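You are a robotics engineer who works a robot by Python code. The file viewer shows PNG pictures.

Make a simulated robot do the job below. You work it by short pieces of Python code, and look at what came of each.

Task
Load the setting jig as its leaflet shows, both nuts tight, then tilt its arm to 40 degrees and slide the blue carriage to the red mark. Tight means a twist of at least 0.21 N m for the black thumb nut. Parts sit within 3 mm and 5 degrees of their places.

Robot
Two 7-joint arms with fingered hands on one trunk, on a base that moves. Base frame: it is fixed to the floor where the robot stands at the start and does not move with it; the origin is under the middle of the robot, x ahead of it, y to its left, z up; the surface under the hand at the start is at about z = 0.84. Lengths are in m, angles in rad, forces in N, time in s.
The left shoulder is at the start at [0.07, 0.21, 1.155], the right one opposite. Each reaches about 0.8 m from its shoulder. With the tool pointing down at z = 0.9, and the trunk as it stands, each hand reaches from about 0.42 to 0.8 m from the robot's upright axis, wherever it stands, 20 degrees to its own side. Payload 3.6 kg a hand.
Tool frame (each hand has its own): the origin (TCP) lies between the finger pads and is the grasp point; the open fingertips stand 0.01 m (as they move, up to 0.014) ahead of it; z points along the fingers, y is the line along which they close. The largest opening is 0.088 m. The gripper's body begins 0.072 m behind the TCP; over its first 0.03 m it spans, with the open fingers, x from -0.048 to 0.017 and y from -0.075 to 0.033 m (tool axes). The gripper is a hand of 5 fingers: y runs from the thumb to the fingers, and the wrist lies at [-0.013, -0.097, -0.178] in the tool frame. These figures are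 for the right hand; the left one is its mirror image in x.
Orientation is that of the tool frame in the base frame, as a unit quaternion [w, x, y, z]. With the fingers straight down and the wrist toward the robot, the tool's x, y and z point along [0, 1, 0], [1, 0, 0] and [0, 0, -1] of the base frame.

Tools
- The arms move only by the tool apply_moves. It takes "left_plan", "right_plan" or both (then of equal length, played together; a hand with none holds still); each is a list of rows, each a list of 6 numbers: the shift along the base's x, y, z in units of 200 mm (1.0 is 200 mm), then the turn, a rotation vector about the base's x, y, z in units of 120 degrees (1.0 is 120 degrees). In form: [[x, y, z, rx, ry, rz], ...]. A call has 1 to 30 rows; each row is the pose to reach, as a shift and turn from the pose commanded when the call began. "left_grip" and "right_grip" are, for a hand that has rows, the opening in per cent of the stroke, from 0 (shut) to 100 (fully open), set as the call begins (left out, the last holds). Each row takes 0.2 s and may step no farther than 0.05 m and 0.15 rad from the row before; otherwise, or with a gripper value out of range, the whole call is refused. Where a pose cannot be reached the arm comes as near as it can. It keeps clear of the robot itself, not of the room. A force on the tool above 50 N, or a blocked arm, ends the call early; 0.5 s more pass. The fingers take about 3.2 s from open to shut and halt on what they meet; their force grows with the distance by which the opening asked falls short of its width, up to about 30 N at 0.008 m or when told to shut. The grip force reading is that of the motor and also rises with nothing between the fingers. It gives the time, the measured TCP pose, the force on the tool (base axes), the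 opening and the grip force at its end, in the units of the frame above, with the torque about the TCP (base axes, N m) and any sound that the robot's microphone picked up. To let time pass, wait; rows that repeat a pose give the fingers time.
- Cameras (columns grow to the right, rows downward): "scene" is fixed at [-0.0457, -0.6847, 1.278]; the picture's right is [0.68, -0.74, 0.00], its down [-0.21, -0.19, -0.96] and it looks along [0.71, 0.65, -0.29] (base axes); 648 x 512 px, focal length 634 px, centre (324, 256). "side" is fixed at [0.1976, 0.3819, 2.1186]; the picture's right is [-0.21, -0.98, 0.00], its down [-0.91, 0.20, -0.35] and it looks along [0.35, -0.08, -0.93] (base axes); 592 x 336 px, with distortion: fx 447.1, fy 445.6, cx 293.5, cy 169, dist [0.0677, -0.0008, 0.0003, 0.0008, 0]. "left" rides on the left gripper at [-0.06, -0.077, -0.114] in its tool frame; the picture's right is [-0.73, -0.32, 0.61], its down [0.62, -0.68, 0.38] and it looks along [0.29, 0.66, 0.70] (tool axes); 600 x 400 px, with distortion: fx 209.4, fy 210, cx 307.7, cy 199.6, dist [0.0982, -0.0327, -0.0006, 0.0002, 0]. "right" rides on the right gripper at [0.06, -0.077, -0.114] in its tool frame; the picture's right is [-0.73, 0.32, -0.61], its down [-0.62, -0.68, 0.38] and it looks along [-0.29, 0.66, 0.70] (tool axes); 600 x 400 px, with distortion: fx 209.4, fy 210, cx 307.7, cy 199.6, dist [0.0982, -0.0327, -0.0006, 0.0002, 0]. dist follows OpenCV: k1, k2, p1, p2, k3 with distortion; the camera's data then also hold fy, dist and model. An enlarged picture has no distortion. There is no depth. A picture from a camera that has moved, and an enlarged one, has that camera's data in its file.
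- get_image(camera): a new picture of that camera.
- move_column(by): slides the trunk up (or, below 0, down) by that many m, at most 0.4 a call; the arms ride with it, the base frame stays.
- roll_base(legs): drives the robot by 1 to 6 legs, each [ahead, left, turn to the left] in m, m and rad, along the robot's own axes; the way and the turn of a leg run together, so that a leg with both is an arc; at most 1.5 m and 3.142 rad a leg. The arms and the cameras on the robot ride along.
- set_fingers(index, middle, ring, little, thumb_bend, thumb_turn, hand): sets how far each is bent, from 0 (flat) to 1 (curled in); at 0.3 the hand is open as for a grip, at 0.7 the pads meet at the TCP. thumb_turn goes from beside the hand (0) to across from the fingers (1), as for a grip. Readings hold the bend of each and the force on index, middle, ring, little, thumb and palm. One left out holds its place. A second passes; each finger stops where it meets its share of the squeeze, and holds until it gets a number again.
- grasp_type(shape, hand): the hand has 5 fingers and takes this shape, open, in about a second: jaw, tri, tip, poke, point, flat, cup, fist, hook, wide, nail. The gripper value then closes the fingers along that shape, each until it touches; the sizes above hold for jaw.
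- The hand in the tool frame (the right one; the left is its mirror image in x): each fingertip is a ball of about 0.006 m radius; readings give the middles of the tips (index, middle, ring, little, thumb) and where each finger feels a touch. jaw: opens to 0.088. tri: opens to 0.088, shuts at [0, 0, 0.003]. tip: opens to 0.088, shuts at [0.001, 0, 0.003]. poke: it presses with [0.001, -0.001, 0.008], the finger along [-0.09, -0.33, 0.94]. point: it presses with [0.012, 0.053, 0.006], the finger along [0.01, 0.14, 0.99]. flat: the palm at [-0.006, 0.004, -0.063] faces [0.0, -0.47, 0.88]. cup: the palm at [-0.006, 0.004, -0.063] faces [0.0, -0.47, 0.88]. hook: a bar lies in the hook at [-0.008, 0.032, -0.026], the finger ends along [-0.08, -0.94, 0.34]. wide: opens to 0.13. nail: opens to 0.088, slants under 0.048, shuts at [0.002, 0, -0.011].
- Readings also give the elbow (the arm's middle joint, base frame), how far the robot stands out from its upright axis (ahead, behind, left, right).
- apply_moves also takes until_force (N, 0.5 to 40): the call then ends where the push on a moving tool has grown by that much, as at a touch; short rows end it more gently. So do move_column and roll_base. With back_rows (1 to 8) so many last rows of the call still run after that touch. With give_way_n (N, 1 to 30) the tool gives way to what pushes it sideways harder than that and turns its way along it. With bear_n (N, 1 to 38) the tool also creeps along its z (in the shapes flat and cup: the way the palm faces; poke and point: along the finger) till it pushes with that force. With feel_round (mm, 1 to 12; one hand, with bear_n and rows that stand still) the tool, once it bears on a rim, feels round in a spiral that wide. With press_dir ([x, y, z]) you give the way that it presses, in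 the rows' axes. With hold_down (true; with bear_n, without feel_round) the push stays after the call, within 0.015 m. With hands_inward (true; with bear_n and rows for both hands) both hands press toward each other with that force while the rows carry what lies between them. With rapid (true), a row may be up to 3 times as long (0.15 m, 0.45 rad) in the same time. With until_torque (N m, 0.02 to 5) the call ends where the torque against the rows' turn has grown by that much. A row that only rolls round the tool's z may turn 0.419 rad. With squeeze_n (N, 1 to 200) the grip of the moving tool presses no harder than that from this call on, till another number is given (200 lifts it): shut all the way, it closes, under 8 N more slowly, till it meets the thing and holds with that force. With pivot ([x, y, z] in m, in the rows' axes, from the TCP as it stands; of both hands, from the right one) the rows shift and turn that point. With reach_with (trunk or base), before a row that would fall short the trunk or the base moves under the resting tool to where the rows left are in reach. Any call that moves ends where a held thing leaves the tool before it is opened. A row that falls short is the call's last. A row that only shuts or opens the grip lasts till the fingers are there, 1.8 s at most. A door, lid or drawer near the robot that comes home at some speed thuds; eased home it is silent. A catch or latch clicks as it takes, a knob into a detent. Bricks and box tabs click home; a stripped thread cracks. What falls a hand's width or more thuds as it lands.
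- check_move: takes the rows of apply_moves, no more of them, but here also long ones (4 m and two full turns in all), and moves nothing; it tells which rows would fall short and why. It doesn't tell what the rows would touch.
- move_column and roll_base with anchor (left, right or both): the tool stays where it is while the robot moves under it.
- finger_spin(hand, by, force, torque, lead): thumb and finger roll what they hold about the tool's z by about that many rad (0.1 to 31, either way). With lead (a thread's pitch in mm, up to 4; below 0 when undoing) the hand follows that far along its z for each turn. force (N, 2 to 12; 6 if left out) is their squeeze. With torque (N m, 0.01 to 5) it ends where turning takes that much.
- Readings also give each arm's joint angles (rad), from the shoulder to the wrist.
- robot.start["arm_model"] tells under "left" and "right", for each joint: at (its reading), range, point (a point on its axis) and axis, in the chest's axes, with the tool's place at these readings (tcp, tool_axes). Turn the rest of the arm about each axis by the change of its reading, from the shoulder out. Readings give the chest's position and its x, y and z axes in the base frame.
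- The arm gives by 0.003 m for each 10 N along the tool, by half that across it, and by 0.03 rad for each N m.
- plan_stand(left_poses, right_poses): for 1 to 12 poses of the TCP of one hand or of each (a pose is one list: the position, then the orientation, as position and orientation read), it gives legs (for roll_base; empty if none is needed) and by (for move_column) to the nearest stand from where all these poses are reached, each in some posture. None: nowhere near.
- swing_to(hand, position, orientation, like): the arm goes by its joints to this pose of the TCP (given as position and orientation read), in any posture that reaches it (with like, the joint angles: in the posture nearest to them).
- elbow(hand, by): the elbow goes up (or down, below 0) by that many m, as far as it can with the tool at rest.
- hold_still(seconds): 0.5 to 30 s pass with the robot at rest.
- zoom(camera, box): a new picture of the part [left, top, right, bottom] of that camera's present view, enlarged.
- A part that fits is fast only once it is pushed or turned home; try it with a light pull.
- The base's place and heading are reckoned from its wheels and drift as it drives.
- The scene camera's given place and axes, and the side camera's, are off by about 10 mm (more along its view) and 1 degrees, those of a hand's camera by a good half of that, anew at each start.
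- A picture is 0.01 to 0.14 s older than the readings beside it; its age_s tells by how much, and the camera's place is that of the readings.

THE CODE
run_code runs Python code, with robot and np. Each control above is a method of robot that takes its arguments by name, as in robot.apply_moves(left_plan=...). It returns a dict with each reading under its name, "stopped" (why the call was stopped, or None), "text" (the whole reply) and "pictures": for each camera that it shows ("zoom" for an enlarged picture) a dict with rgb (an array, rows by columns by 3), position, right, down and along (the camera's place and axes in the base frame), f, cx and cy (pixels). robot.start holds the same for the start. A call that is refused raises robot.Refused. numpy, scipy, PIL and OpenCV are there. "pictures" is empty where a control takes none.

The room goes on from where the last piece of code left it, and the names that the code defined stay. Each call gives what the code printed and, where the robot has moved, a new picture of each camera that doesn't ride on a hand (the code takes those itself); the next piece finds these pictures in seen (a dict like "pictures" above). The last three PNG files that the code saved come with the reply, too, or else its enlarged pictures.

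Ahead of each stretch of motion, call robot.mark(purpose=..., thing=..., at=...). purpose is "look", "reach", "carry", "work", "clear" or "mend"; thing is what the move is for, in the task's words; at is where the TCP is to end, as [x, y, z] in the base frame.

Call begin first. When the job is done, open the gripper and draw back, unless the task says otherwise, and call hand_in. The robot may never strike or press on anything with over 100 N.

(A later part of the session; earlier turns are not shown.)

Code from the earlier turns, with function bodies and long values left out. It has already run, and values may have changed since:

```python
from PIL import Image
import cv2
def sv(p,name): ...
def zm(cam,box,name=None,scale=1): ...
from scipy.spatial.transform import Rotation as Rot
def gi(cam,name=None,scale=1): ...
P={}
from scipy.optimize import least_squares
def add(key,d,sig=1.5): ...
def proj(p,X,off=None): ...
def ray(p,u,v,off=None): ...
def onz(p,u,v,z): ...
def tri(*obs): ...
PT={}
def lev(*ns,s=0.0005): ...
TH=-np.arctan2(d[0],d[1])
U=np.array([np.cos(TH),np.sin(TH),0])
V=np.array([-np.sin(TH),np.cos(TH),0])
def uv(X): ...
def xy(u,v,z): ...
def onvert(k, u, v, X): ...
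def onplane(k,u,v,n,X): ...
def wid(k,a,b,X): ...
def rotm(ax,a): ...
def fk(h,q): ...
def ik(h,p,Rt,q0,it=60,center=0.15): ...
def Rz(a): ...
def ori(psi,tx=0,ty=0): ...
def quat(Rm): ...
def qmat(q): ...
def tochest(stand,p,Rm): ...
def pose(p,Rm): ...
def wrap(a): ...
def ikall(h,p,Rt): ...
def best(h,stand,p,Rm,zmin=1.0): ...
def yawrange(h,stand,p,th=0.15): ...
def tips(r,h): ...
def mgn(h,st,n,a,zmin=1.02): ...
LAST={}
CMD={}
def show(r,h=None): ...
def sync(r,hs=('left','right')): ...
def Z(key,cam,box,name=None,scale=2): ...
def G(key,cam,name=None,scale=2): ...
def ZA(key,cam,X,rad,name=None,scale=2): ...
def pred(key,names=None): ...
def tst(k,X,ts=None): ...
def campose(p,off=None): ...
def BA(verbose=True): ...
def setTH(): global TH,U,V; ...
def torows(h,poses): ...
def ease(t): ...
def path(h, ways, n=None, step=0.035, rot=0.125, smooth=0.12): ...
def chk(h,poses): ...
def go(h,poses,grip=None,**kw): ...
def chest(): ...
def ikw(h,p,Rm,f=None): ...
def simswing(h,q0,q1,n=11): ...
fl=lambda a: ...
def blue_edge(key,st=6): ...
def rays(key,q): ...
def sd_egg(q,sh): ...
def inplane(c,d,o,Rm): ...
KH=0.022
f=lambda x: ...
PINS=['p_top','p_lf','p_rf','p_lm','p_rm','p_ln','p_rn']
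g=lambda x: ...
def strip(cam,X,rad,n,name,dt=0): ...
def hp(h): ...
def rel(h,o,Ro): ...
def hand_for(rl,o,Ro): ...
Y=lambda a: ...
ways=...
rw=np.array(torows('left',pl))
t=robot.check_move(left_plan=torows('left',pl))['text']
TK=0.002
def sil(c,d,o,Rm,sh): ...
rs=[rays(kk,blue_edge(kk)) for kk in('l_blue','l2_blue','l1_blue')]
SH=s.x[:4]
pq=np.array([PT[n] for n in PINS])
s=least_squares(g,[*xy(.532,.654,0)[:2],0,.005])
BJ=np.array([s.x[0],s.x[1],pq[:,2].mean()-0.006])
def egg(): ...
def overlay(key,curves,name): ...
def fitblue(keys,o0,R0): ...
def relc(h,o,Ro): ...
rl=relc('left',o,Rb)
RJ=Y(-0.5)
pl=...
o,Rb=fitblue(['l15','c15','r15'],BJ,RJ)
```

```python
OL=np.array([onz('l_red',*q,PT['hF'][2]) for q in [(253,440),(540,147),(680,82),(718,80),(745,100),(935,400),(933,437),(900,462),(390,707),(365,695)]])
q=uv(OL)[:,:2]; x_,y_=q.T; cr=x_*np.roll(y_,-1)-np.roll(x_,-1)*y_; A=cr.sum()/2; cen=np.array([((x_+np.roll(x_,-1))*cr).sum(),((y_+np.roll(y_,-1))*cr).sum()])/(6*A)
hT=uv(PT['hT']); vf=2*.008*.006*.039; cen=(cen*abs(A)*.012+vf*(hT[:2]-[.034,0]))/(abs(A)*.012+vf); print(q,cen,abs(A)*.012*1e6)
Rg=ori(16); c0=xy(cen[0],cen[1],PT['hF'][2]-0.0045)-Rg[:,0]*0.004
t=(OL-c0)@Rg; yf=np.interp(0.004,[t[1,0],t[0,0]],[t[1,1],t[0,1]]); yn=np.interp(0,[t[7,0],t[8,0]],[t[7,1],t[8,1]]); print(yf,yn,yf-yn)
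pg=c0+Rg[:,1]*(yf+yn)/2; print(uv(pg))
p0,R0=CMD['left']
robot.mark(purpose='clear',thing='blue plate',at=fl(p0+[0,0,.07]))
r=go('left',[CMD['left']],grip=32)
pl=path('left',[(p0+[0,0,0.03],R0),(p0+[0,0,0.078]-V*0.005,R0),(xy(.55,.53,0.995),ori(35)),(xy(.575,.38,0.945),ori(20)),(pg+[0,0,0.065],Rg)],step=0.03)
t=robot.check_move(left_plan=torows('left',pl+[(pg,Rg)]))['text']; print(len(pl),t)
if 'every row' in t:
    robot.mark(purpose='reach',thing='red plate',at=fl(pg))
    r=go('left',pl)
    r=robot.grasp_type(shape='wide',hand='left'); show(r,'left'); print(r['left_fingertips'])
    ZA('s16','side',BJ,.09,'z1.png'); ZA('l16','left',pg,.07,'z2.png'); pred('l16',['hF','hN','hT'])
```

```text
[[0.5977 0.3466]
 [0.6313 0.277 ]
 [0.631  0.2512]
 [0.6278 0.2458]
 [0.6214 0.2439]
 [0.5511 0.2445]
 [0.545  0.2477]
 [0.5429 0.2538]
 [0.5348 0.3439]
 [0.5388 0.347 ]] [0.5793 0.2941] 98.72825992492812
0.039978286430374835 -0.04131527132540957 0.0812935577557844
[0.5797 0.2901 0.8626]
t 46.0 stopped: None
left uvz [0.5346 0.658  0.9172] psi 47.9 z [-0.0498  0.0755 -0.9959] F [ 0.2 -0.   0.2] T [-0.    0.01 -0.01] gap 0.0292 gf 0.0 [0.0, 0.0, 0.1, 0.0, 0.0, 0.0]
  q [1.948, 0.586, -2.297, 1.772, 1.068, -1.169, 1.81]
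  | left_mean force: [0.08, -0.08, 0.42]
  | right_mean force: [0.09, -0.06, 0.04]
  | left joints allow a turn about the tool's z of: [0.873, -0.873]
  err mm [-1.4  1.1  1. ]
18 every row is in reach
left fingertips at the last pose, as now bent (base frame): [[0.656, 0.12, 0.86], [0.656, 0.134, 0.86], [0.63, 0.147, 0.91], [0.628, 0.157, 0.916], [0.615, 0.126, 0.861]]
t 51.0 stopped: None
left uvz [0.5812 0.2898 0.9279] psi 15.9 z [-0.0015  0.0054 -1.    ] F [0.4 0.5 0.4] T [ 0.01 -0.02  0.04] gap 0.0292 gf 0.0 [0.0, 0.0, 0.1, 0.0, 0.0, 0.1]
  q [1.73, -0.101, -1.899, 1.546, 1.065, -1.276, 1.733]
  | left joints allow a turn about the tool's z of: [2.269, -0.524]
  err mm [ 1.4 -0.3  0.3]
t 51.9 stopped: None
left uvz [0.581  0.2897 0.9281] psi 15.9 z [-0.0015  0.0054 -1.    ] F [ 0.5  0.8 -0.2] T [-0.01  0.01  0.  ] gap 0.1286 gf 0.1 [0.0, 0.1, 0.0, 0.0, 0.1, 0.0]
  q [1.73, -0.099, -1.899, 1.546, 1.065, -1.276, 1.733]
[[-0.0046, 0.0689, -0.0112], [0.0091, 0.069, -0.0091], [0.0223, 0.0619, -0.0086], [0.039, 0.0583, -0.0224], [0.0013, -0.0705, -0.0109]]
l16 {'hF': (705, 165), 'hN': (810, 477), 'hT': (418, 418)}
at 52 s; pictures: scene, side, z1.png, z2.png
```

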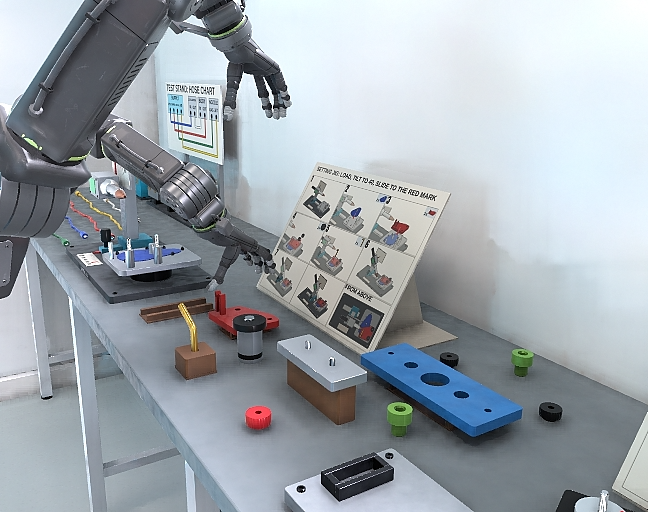

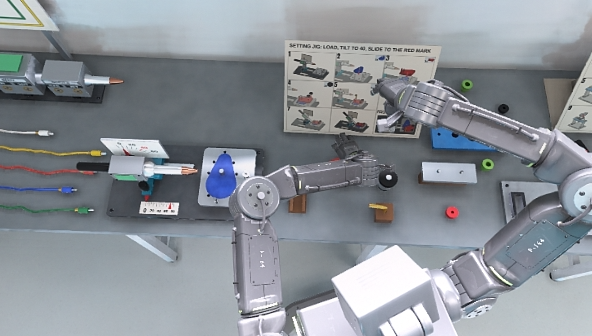

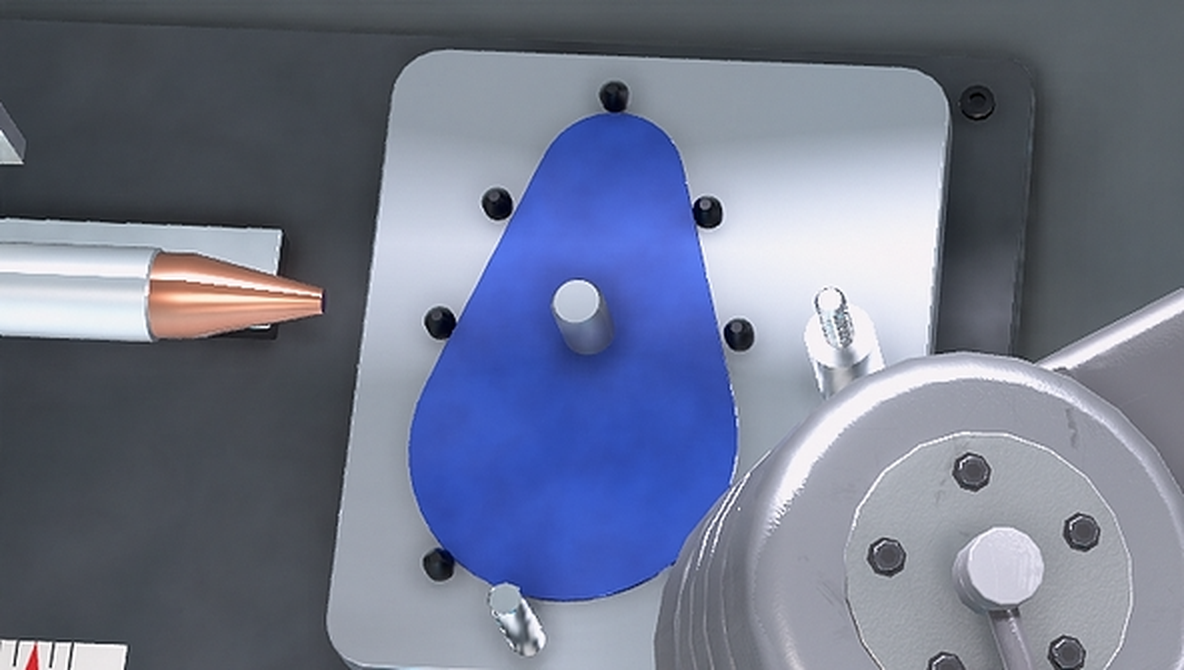

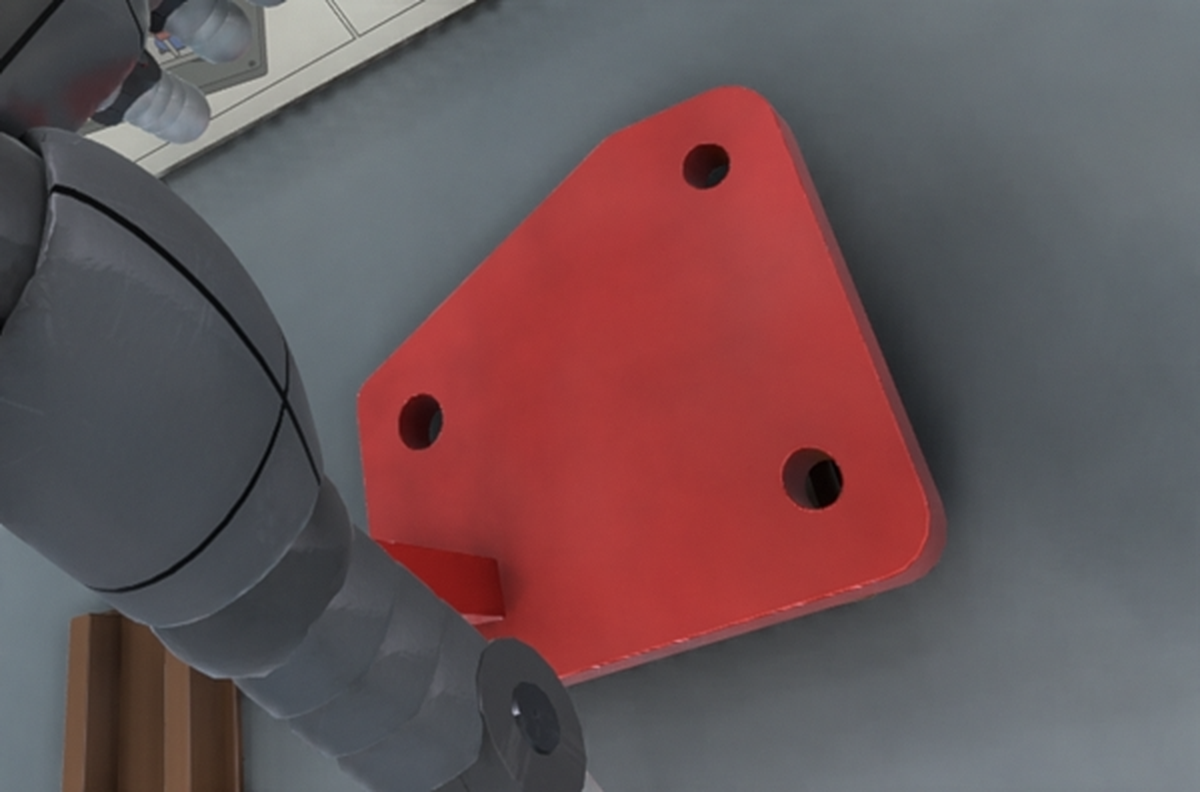

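```python
add('l16',dict(hF=(706,166),hN=(812,478),hT=(420,421)),2.5)
pl=[(pg+[0,0,d],Rg) for d in(0.058,0.046,0.033,0.021,0.011,0.004,0)]
r=go('left',pl,grip=73); print(r['left_fingertips'])
r=go('left',[CMD['left']]*2,grip=0,squeeze_n=16); print(r['left_fingertips'])
ZA('l17','left',pg,.065,'z1.png'); ZA('c17','scene',pg+[0,0,.015],.06,'z2.png'); pred('l17',['hF','hN','hT'])
```

```text
t 53.9 stopped: None
left uvz [0.581  0.2907 0.8627] psi 15.9 z [-0.0015  0.0054 -1.    ] F [0.3 0.4 0.2] T [ 0.04  0.02 -0.04] gap 0.093 gf 0.0 [0.0, 0.0, 0.0, 0.0, 0.1, 0.1]
  q [1.431, -0.077, -1.792, 1.484, 0.782, -1.365, 1.658]
  | left joints allow a turn about the tool's z of: [2.269, -0.524]
  err mm [1.3 0.6 0.1]
[[-0.005, 0.0534, 0.0007], [0.009, 0.053, 0.0019], [0.0238, 0.0534, -0.0013], [0.0376, 0.052, -0.0191], [-0.0005, -0.0541, 0.0007]]
t 55.5 stopped: None
left uvz [0.5802 0.2894 0.8645] psi 15.9 z [ 0.0012  0.0062 -1.    ] F [-0.3  0.   2.5] T [ 0.01 -0.01 -0.02] gap 0.0788 gf 16.0 [8.2, 5.5, 2.4, 0.1, 16.2, 0.0]
  q [1.431, -0.077, -1.791, 1.485, 0.784, -1.365, 1.658]
  | left_mean force: [-0.12, 0.25, 1.51]
  | left_touch: [[-0.0065, 0.0427, -0.0024], [0.0089, 0.0408, 0.0036], [0.0223, 0.0386, -0.0005], -, [-0.0005, -0.0423, -0.0018]]
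  | right_mean force: [0.08, -0.02, -0.02]
  | left joints allow a turn about the tool's z of: [2.269, -0.524]
  err mm [ 0.5 -0.7  1.9]
[[-0.0053, 0.0466, 0.003], [0.0096, 0.0438, 0.0033], [0.0221, 0.0422, -0.0005], [0.0357, 0.0405, -0.0123], [0.0006, -0.0461, 0.0015]]
l17 {'hF': (707, 140), 'hN': (790, 468), 'hT': (415, 425)}
at 56 s; pictures: scene, side, z1.png, z2.png
```

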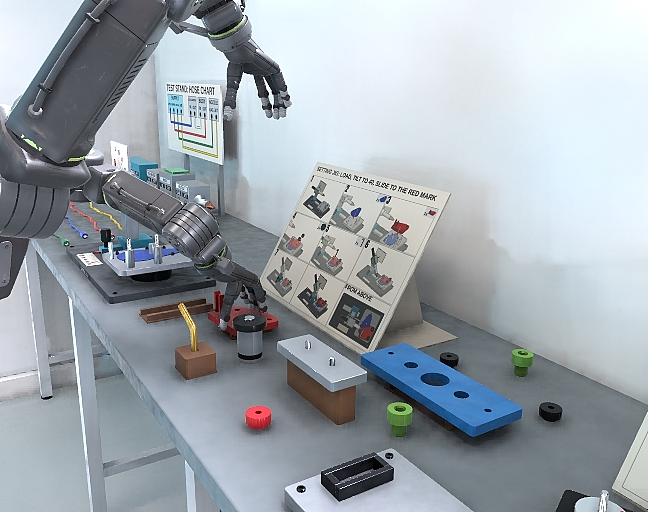

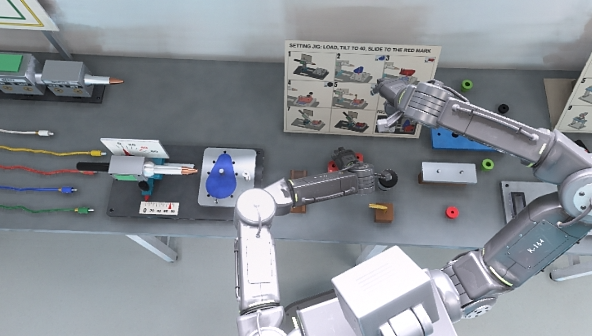

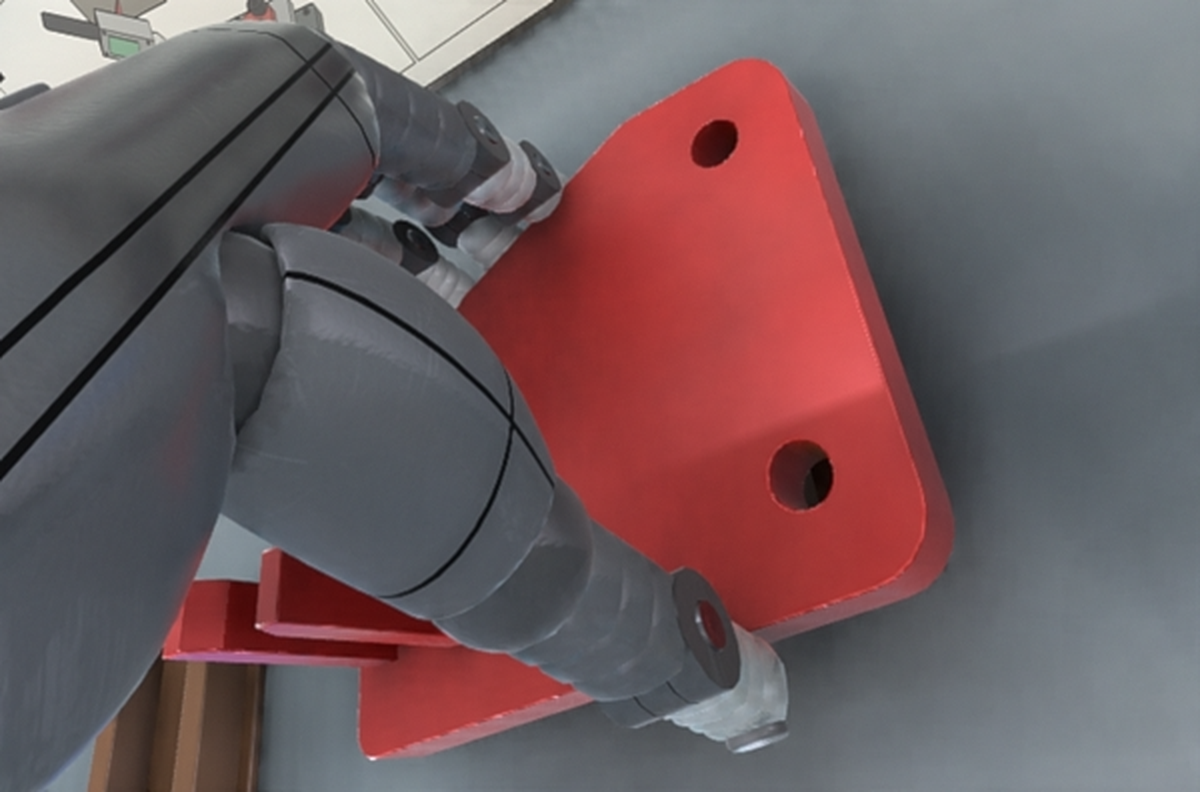

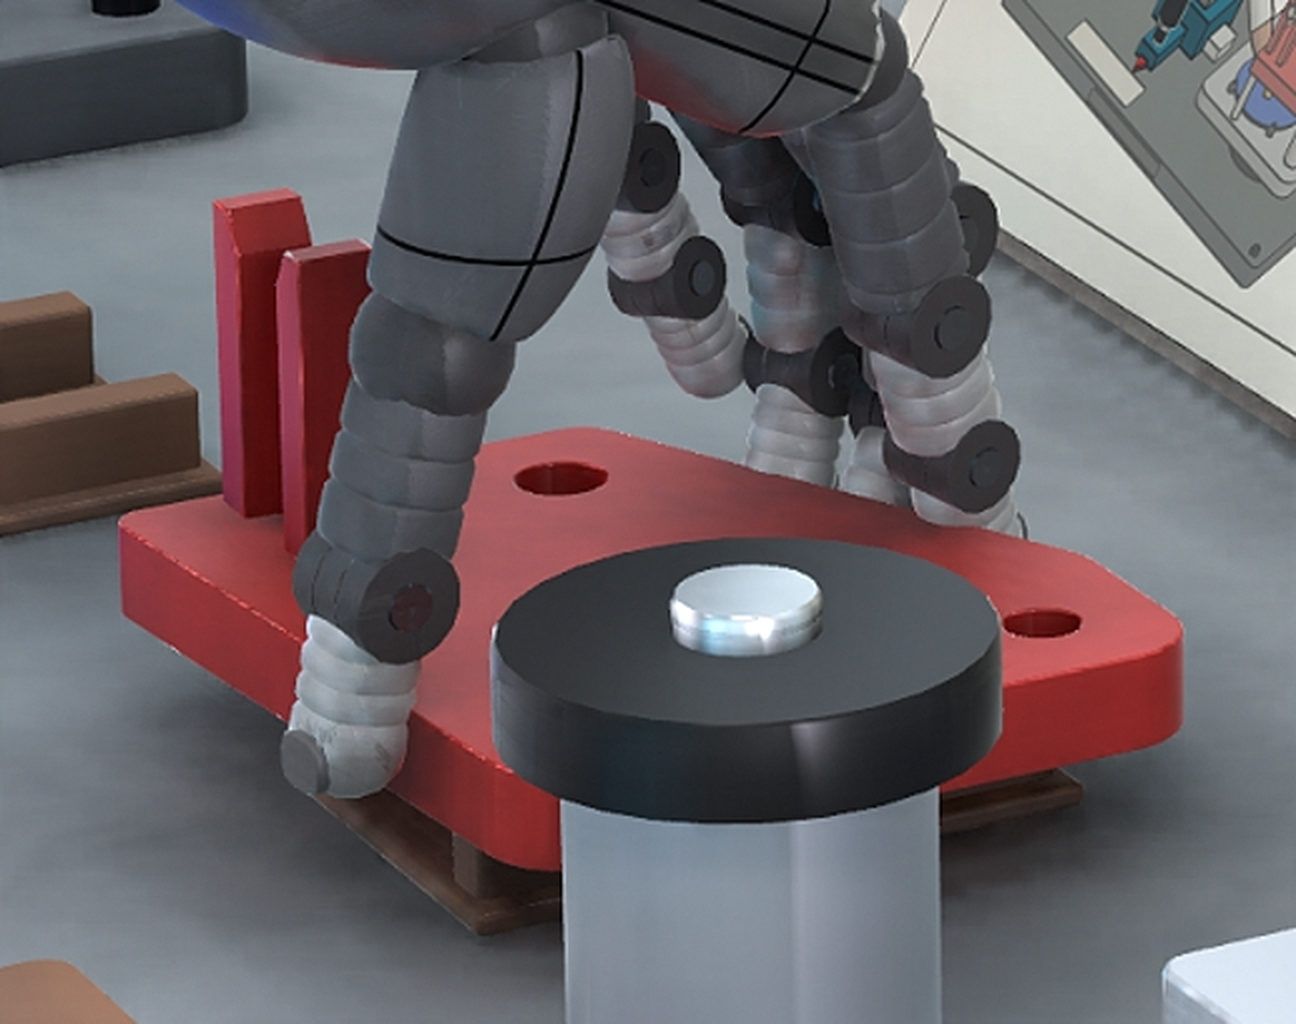

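```python
RO=(PT['hF']+PT['hN'])/2; d=PT['hF']-PT['hN']; RR0=Rz(np.arctan2(d[1],d[0]))
SJ=(PT['studF']+PT['studN'])/2; d=PT['studF']-PT['studN']; RSJ=Rz(np.arctan2(d[1],d[0])); print(np.linalg.norm(d),np.linalg.norm(PT['hF']-PT['hN']))
rl=relc('left',RO,RR0)
robot.mark(purpose='carry',thing='red plate',at=fl(hand_for(rl,SJ-[0,0,0.014],RSJ)[0]))
r=go('left',[(pg+[0,0,d],Rg) for d in(0.002,0.007,0.014,0.02)]); print(r['left_fingertips'])
ZA('l18','left',pg+[0,0,.02],.065,'z1.png'); ZA('c18','scene',pg+[0,0,.03],.06,'z2.png')
```

```text
0.05791923839215817 0.058032287090695446
t 56.8 stopped: None
left uvz [0.5797 0.2898 0.8827] psi 15.9 z [ 0.0002  0.0045 -1.    ] F [-0.2 -0.1 -3.2] T [0.01 0.01 0.  ] gap 0.0787 gf 16.2 [8.5, 4.8, 2.5, 0.1, 15.4, 0.0]
  q [1.459, -0.068, -1.758, 1.511, 0.81, -1.398, 1.644]
  | left_touch: [[-0.0063, 0.0419, -0.0016], [0.0077, 0.0403, 0.0035], [0.0217, 0.0376, 0.0006], -, [-0.0018, -0.0421, -0.0014]]
  | left joints allow a turn about the tool's z of: [2.269, -0.524]
  err mm [-0.  -0.3  0.1]
[[-0.0053, 0.0466, 0.003], [0.0096, 0.0438, 0.0033], [0.0221, 0.0422, -0.0005], [0.0357, 0.0405, -0.0123], [-0.0009, -0.0467, 0.0028]]
at 57 s; pictures: scene, side, z1.png, z2.png
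```

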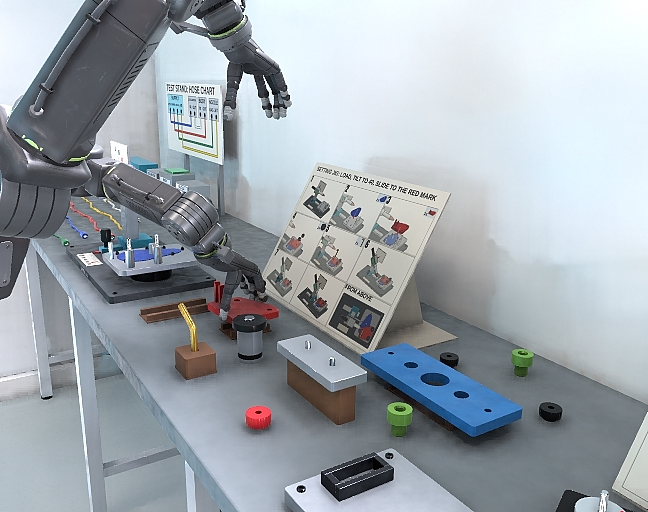

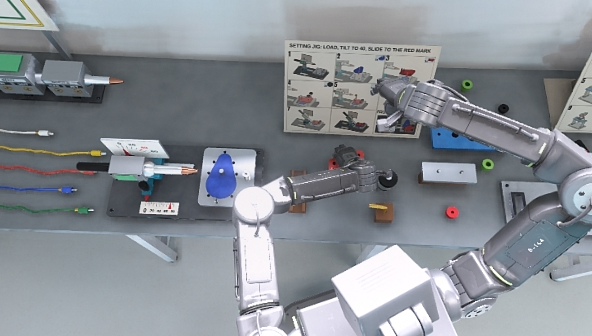

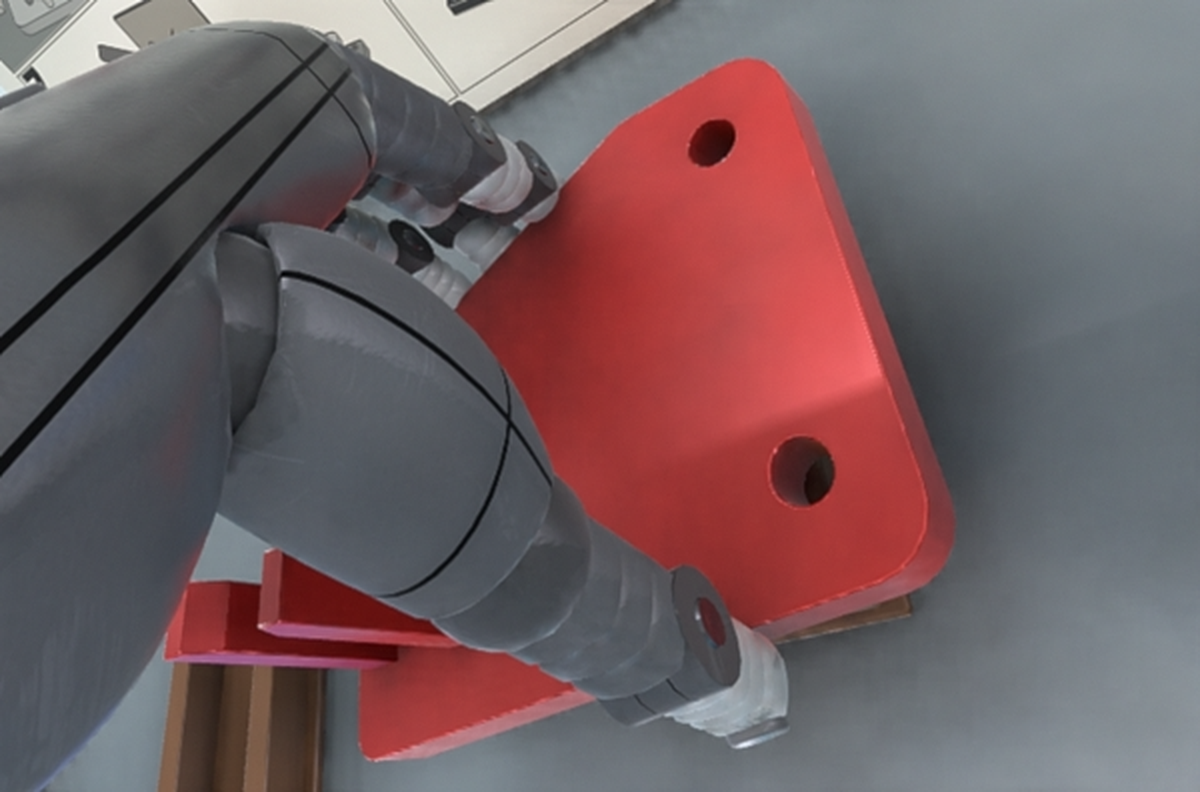

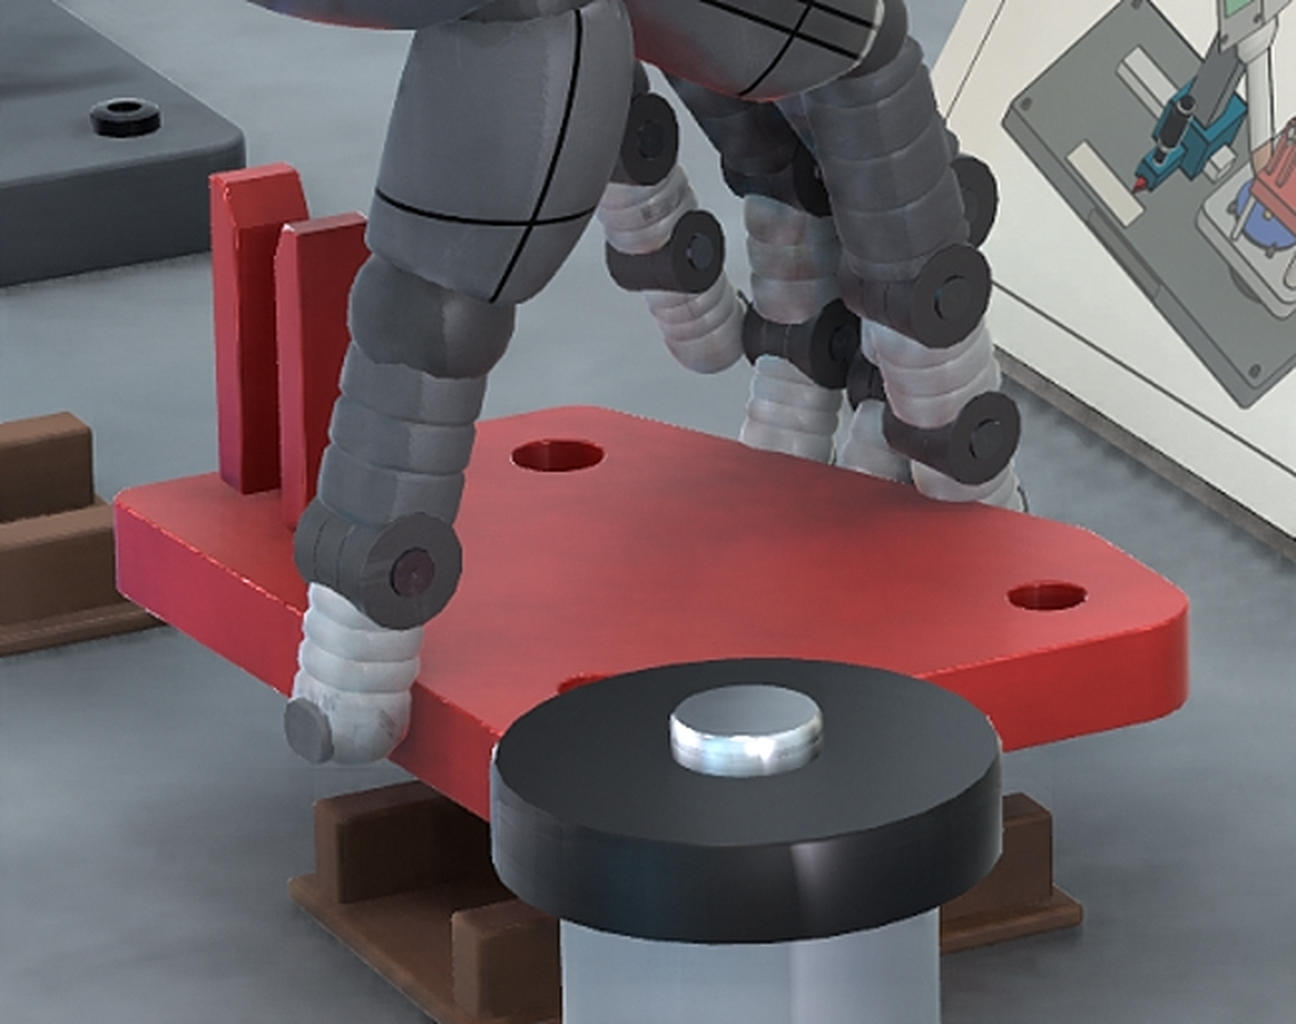

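```python
ways=[hand_for(rl,xy(.575,.35,.925),RSJ),hand_for(rl,xy(.53,.46,.99),RSJ),hand_for(rl,SJ+[0,0,.028]-V*0.005,RSJ),hand_for(rl,SJ+[0,0,.018],RSJ)]
pl=path('left',ways,step=0.028)
t=robot.check_move(left_plan=torows('left',pl+[hand_for(rl,SJ-[0,0,.015],RSJ)]))['text']; print(len(pl),t)
if 'every row' in t:
    r=go('left',pl)
    X=SJ+V*0.03+[0,0,.015]
    ZA('l19','left',X,.065,'z1.png'); ZA('c19','scene',X,.05,'z2.png'); ZA('r19','right',X-[0,0,.01],.05,'z3.png'); ZA('s19','side',X,.06)
```

```text
16 every row is in reach
left fingertips at the last pose, as now bent (base frame): [[0.678, 0.459, 0.94], [0.675, 0.473, 0.94], [0.673, 0.487, 0.944], [0.671, 0.5, 0.956], [0.585, 0.462, 0.941]]
t 61.3 stopped: None
left uvz [0.4859 0.6134 0.9748] psi 15.9 z [ 0.0002  0.0045 -1.    ] F [-0.9 -0.8 -2.8] T [ 0.03  0.02 -0.02] gap 0.0779 gf 16.2 [8.0, 4.3, 1.9, 0.0, 14.0, 0.1]
  q [1.941, 0.965, -2.023, 2.11, 1.047, -1.058, 1.246]
  | left_touch: [[-0.0054, 0.0417, -0.002], [0.0078, 0.0384, 0.0043], [0.0221, 0.0368, 0.0015], -, [-0.0018, -0.0418, -0.0018]]
  | left joints allow a turn about the tool's z of: [2.094, -1.571]
  err mm [-0.3 -0.4 -1.3]
at 61 s; pictures: scene, side, z1.png, z2.png, z3.png
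```

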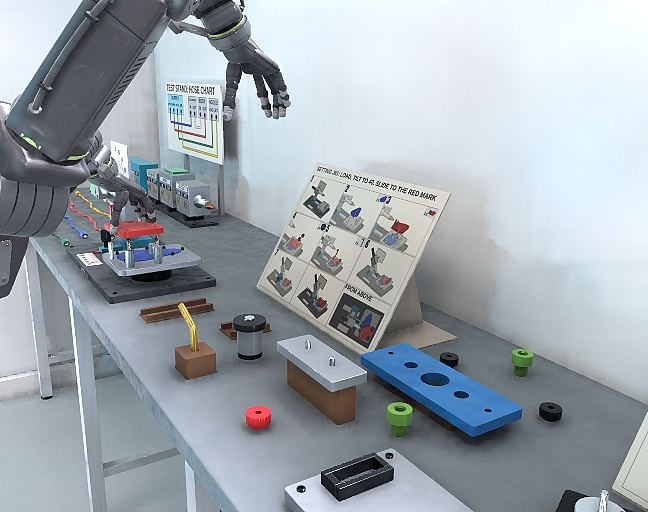

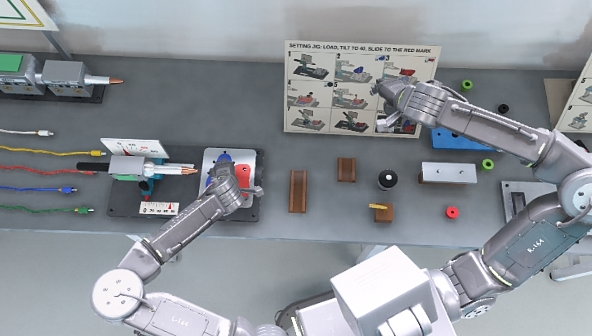

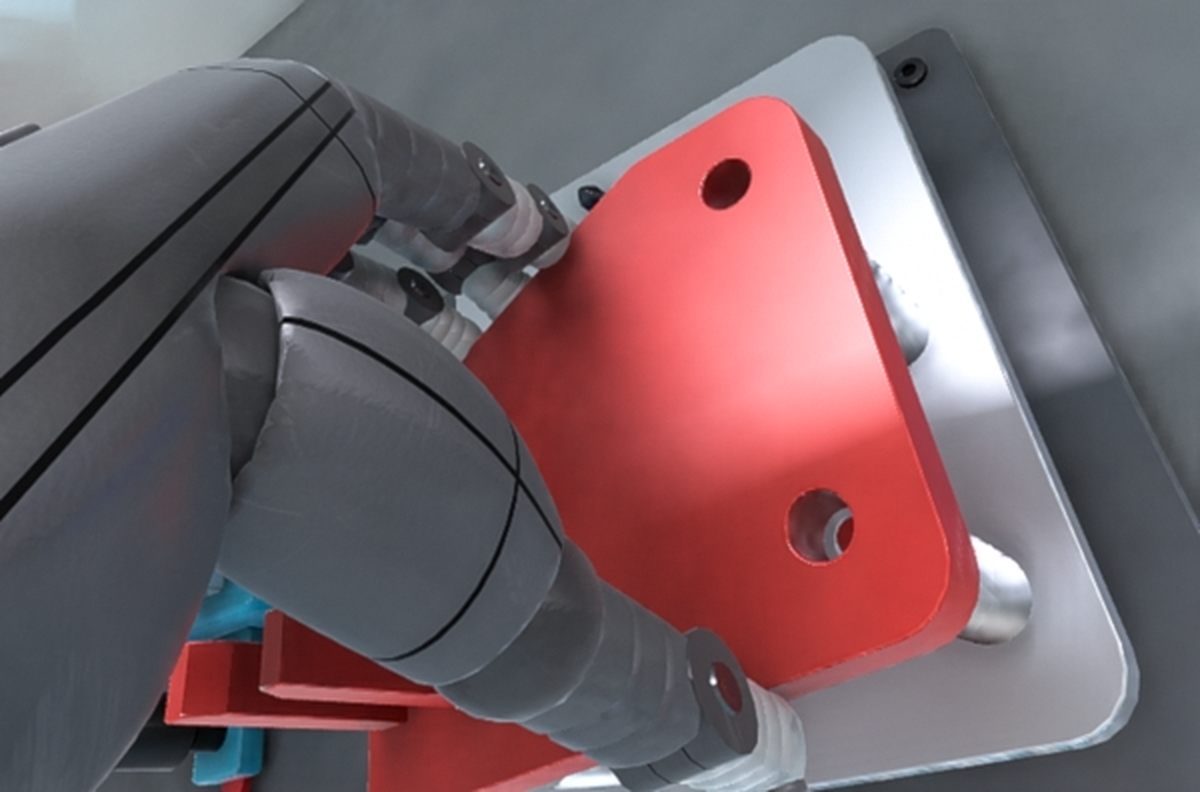

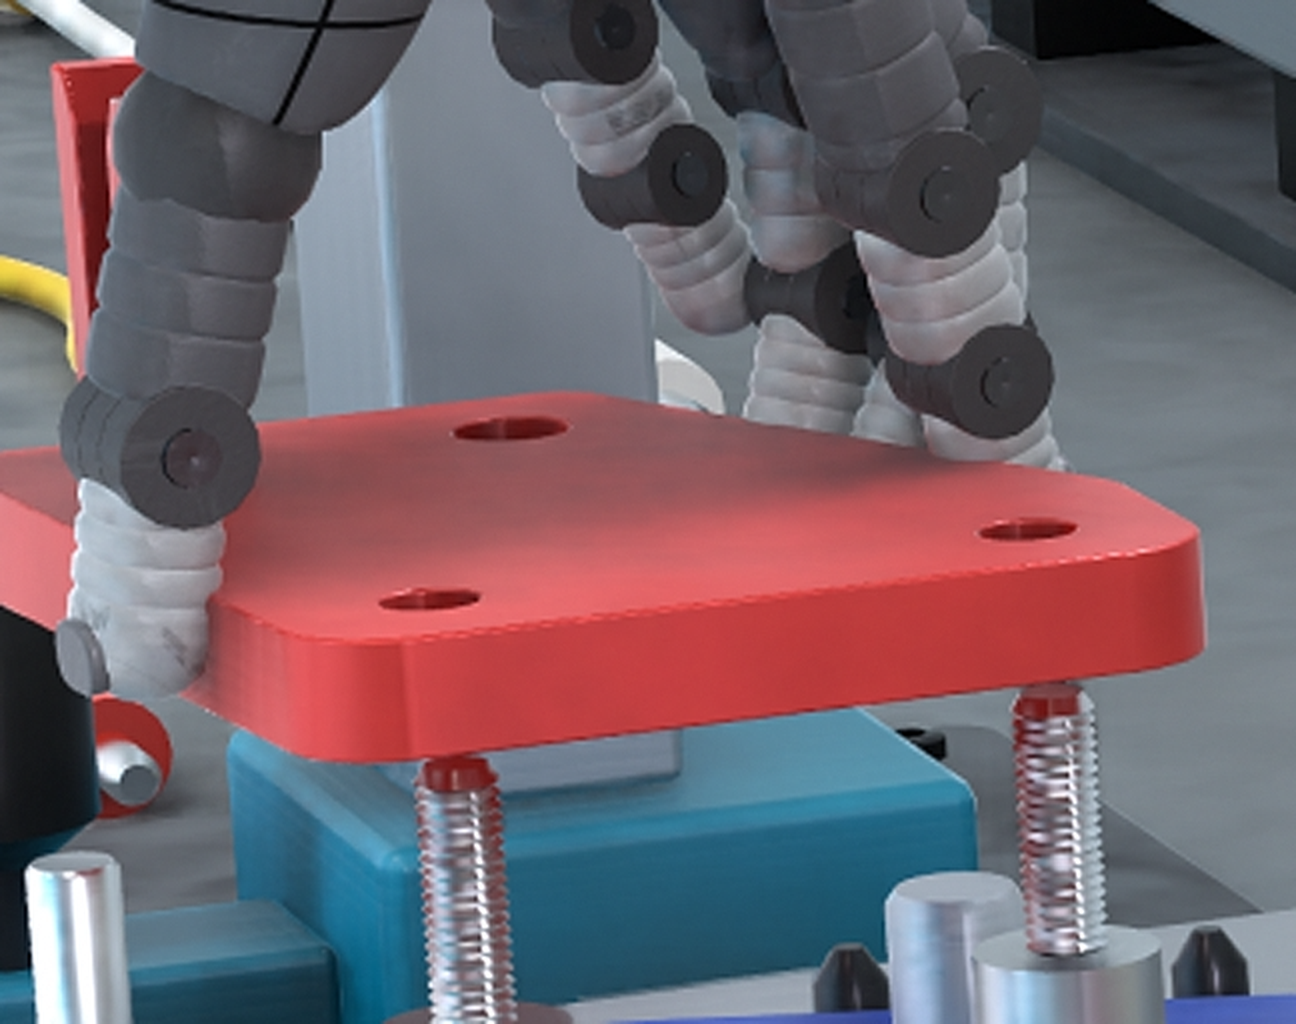

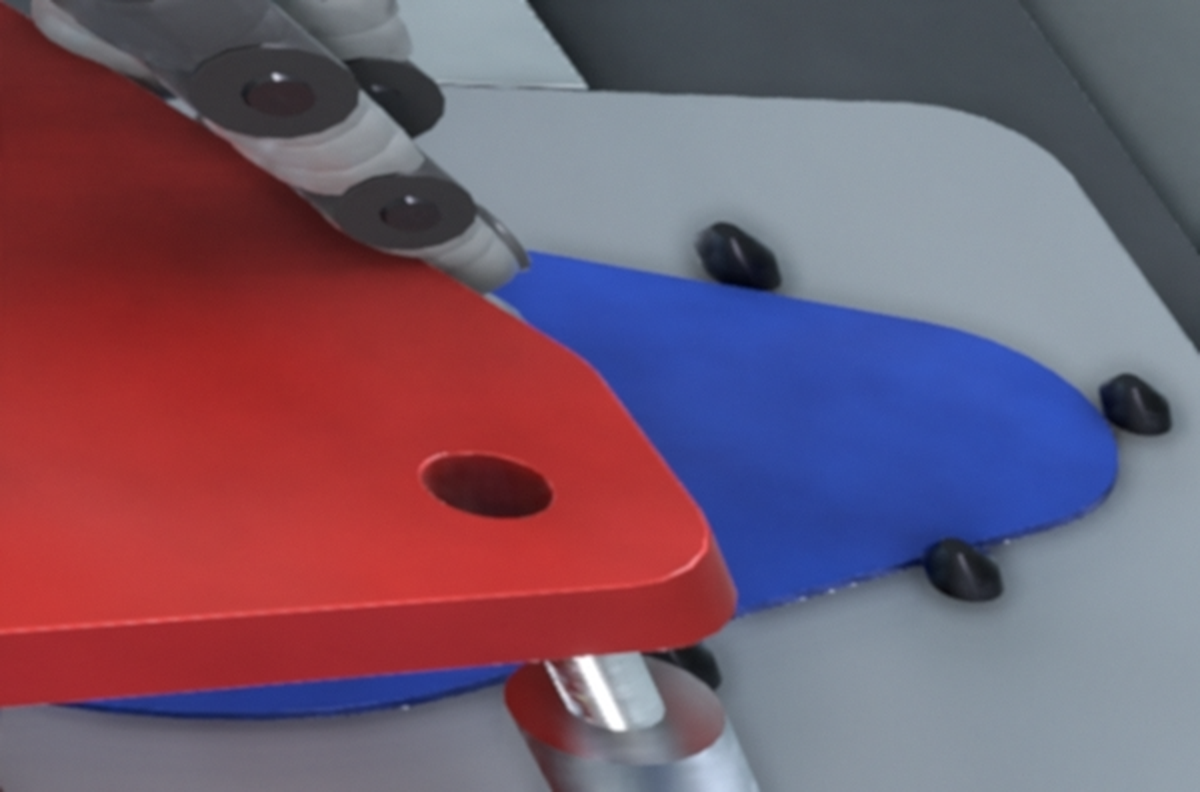

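```python
a=tri(('l19',820,526),('c19',429,599)); b=tri(('l19',725,184),('c19',1028,529))
print(uv(a-PT['studN']),uv(b-PT['studF']))
pred('c19',['studN','studF','post']); pred('l19',['studN','J_fr']); pred('r19',['p_top','p_rf'])
Xt=(PT['hT']-RO)@RR0; print(Xt)
print(uv(onvert('c19',511,428,(a+b)/2+RSJ@Xt)-(a+b)/2))
ZA('s19','side',SJ+[0,0,.018],.04,'z1.png'); print(proj('s19',np.array([a,b])))
ZA('l19b','left',a,.012,'z2.png'); print(proj('l19b',np.array([a,a-[0,0,.012],PT['studN']])))
```

```text
[-0.0019 -0.0022  0.0167] [-0.0016 -0.0013  0.0168]
c19 {'studN': (456, 761), 'studF': (1052, 690), 'post': (72, 861)}
l19 {'studN': (850, 540), 'J_fr': (907, 74)}
r19 {'p_top': (1125, 379), 'p_rf': (951, 544)}
[ 0.0004  0.0725 -0.0002]
[-0.0004  0.0728 -0.0015]
[[596.2153 584.4914]
 [630.3387 122.2816]]
[[600.7891 400.9833]
 [745.783  466.9625]
 [723.5311 453.7584]]
at 61 s; pictures: z1.png, z2.png
```

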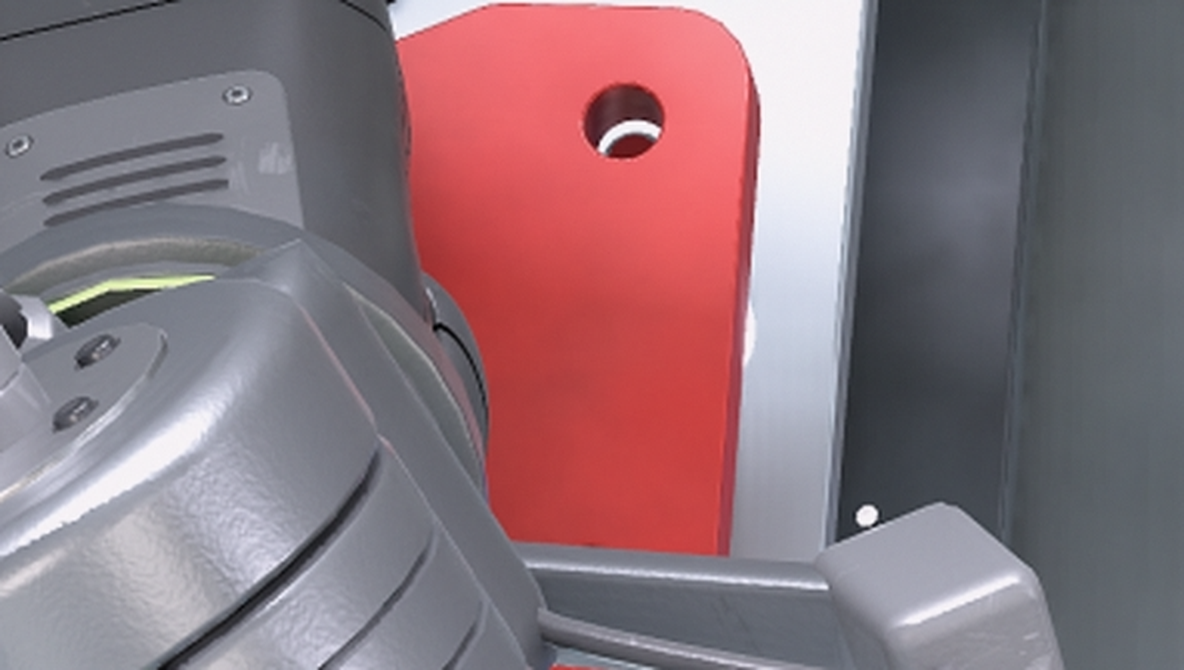

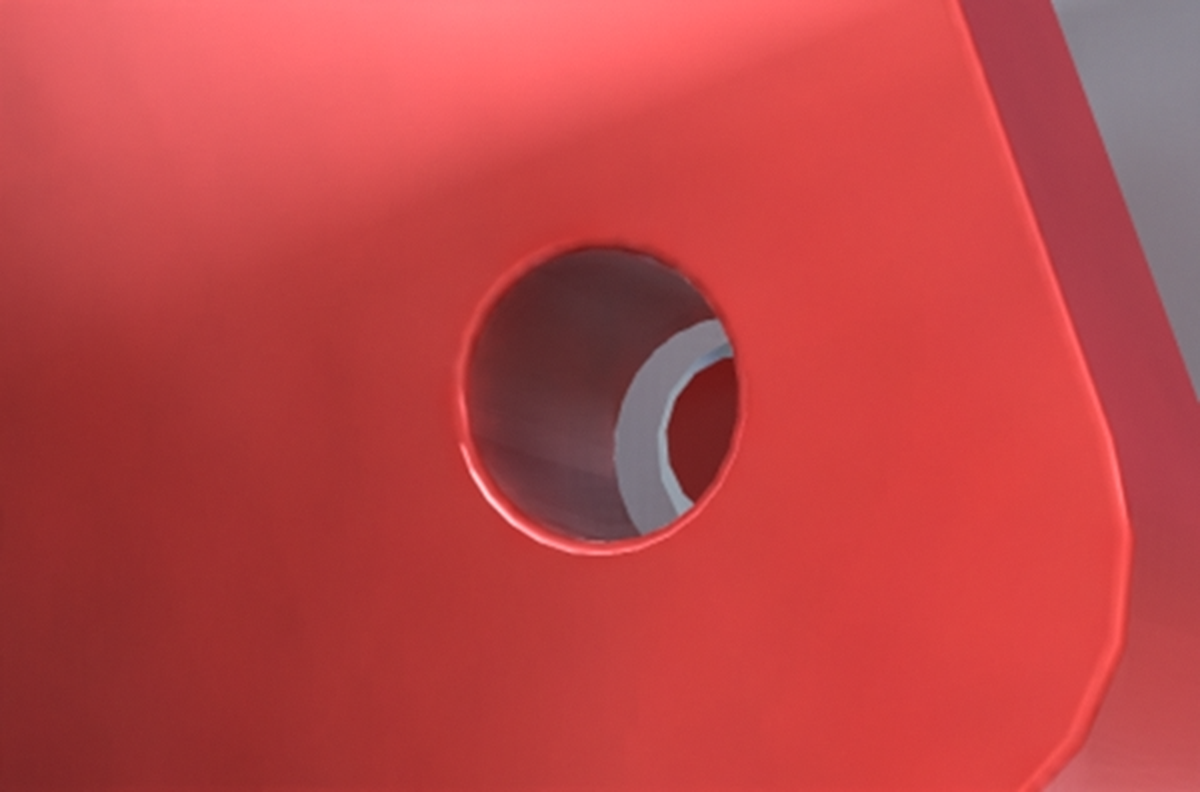

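```python
def anchor(keys,obs):
    # shift the places of these hand pictures so that known points fall on their pixels
    def f(x):
        r=[]
        for kk,X,u,v in obs:
            c,d=ray(kk,u,v); e=X-c-x; r.append((e-d*(e@d))/0.0002)
        return np.concatenate(r+[x/0.001])
    x=least_squares(f,np.zeros(3)).x
    for kk in keys: P[kk]['position']=np.array(P[kk]['position'])+x
    print('anchor',uv(x))
anchor(['l19','l19b'],[('l19b',PT['studN'],748,440)])
a=tri(('l19b',602,396),('c19',429,599)); b=tri(('l19',725,184),('c19',1028,529)); b2=tri(('s19',623,121),('c19',1028,529))
print(uv(a-PT['studN']),uv(b-PT['studF']),uv(b2-PT['studF']))
b=(b+b2)/2; ex=(b-a)/np.linalg.norm(b-a); t3=onvert('c19',511,428,(a+b)/2+RSJ@Xt)-(a+b)/2; ez=np.cross(ex,t3); ez/=np.linalg.norm(ez); Rr=np.array([ex,np.cross(ez,ex),ez]).T; print(uv(ez),uv(ex))
rl=relc('left',(a+b)/2,Rr)
pl=[hand_for(rl,SJ+[0,0,d],RSJ) for d in(0.0155,0.014,0.0115,0.008,0.004,0.0,-0.004,-0.008,-0.0115,-0.014,-0.0155)]
r=go('left',pl,until_force=5)
ZA('l20','left',X-[0,0,.03],.065,'z1.png'); ZA('c20','scene',X-[0,0,.03],.05,'z2.png')
```

```text
anchor [-0.0003  0.0009  0.0002]
[-0.0018 -0.0012  0.0164] [-0.0014 -0.0002  0.0165] [-0.0015 -0.0004  0.0165]
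[-0.0023  0.0193  0.9998] [0.9999 0.0102 0.0021]
t 63.8 stopped: None
left uvz [0.4875 0.6141 0.9459] psi 14.8 z [-0.0027  0.0154 -0.9999] F [-1.9  1.2 -1.1] T [-0.03 -0.01  0.  ] gap 0.0778 gf 16.3 [7.7, 4.2, 2.0, 0.0, 14.3, 0.1]
  q [1.866, 0.946, -2.039, 2.089, 0.96, -1.021, 1.271]
  | left_touch: [[-0.0063, 0.0418, -0.0021], [0.0079, 0.0391, 0.0036], [0.0219, 0.0373, 0.0006], -, [-0.0008, -0.0417, -0.0015]]
  | left joints allow a turn about the tool's z of: [2.094, -1.745]
  err mm [-0.7 -0.6  1.1]
at 64 s; pictures: scene, side, z1.png, z2.png
```

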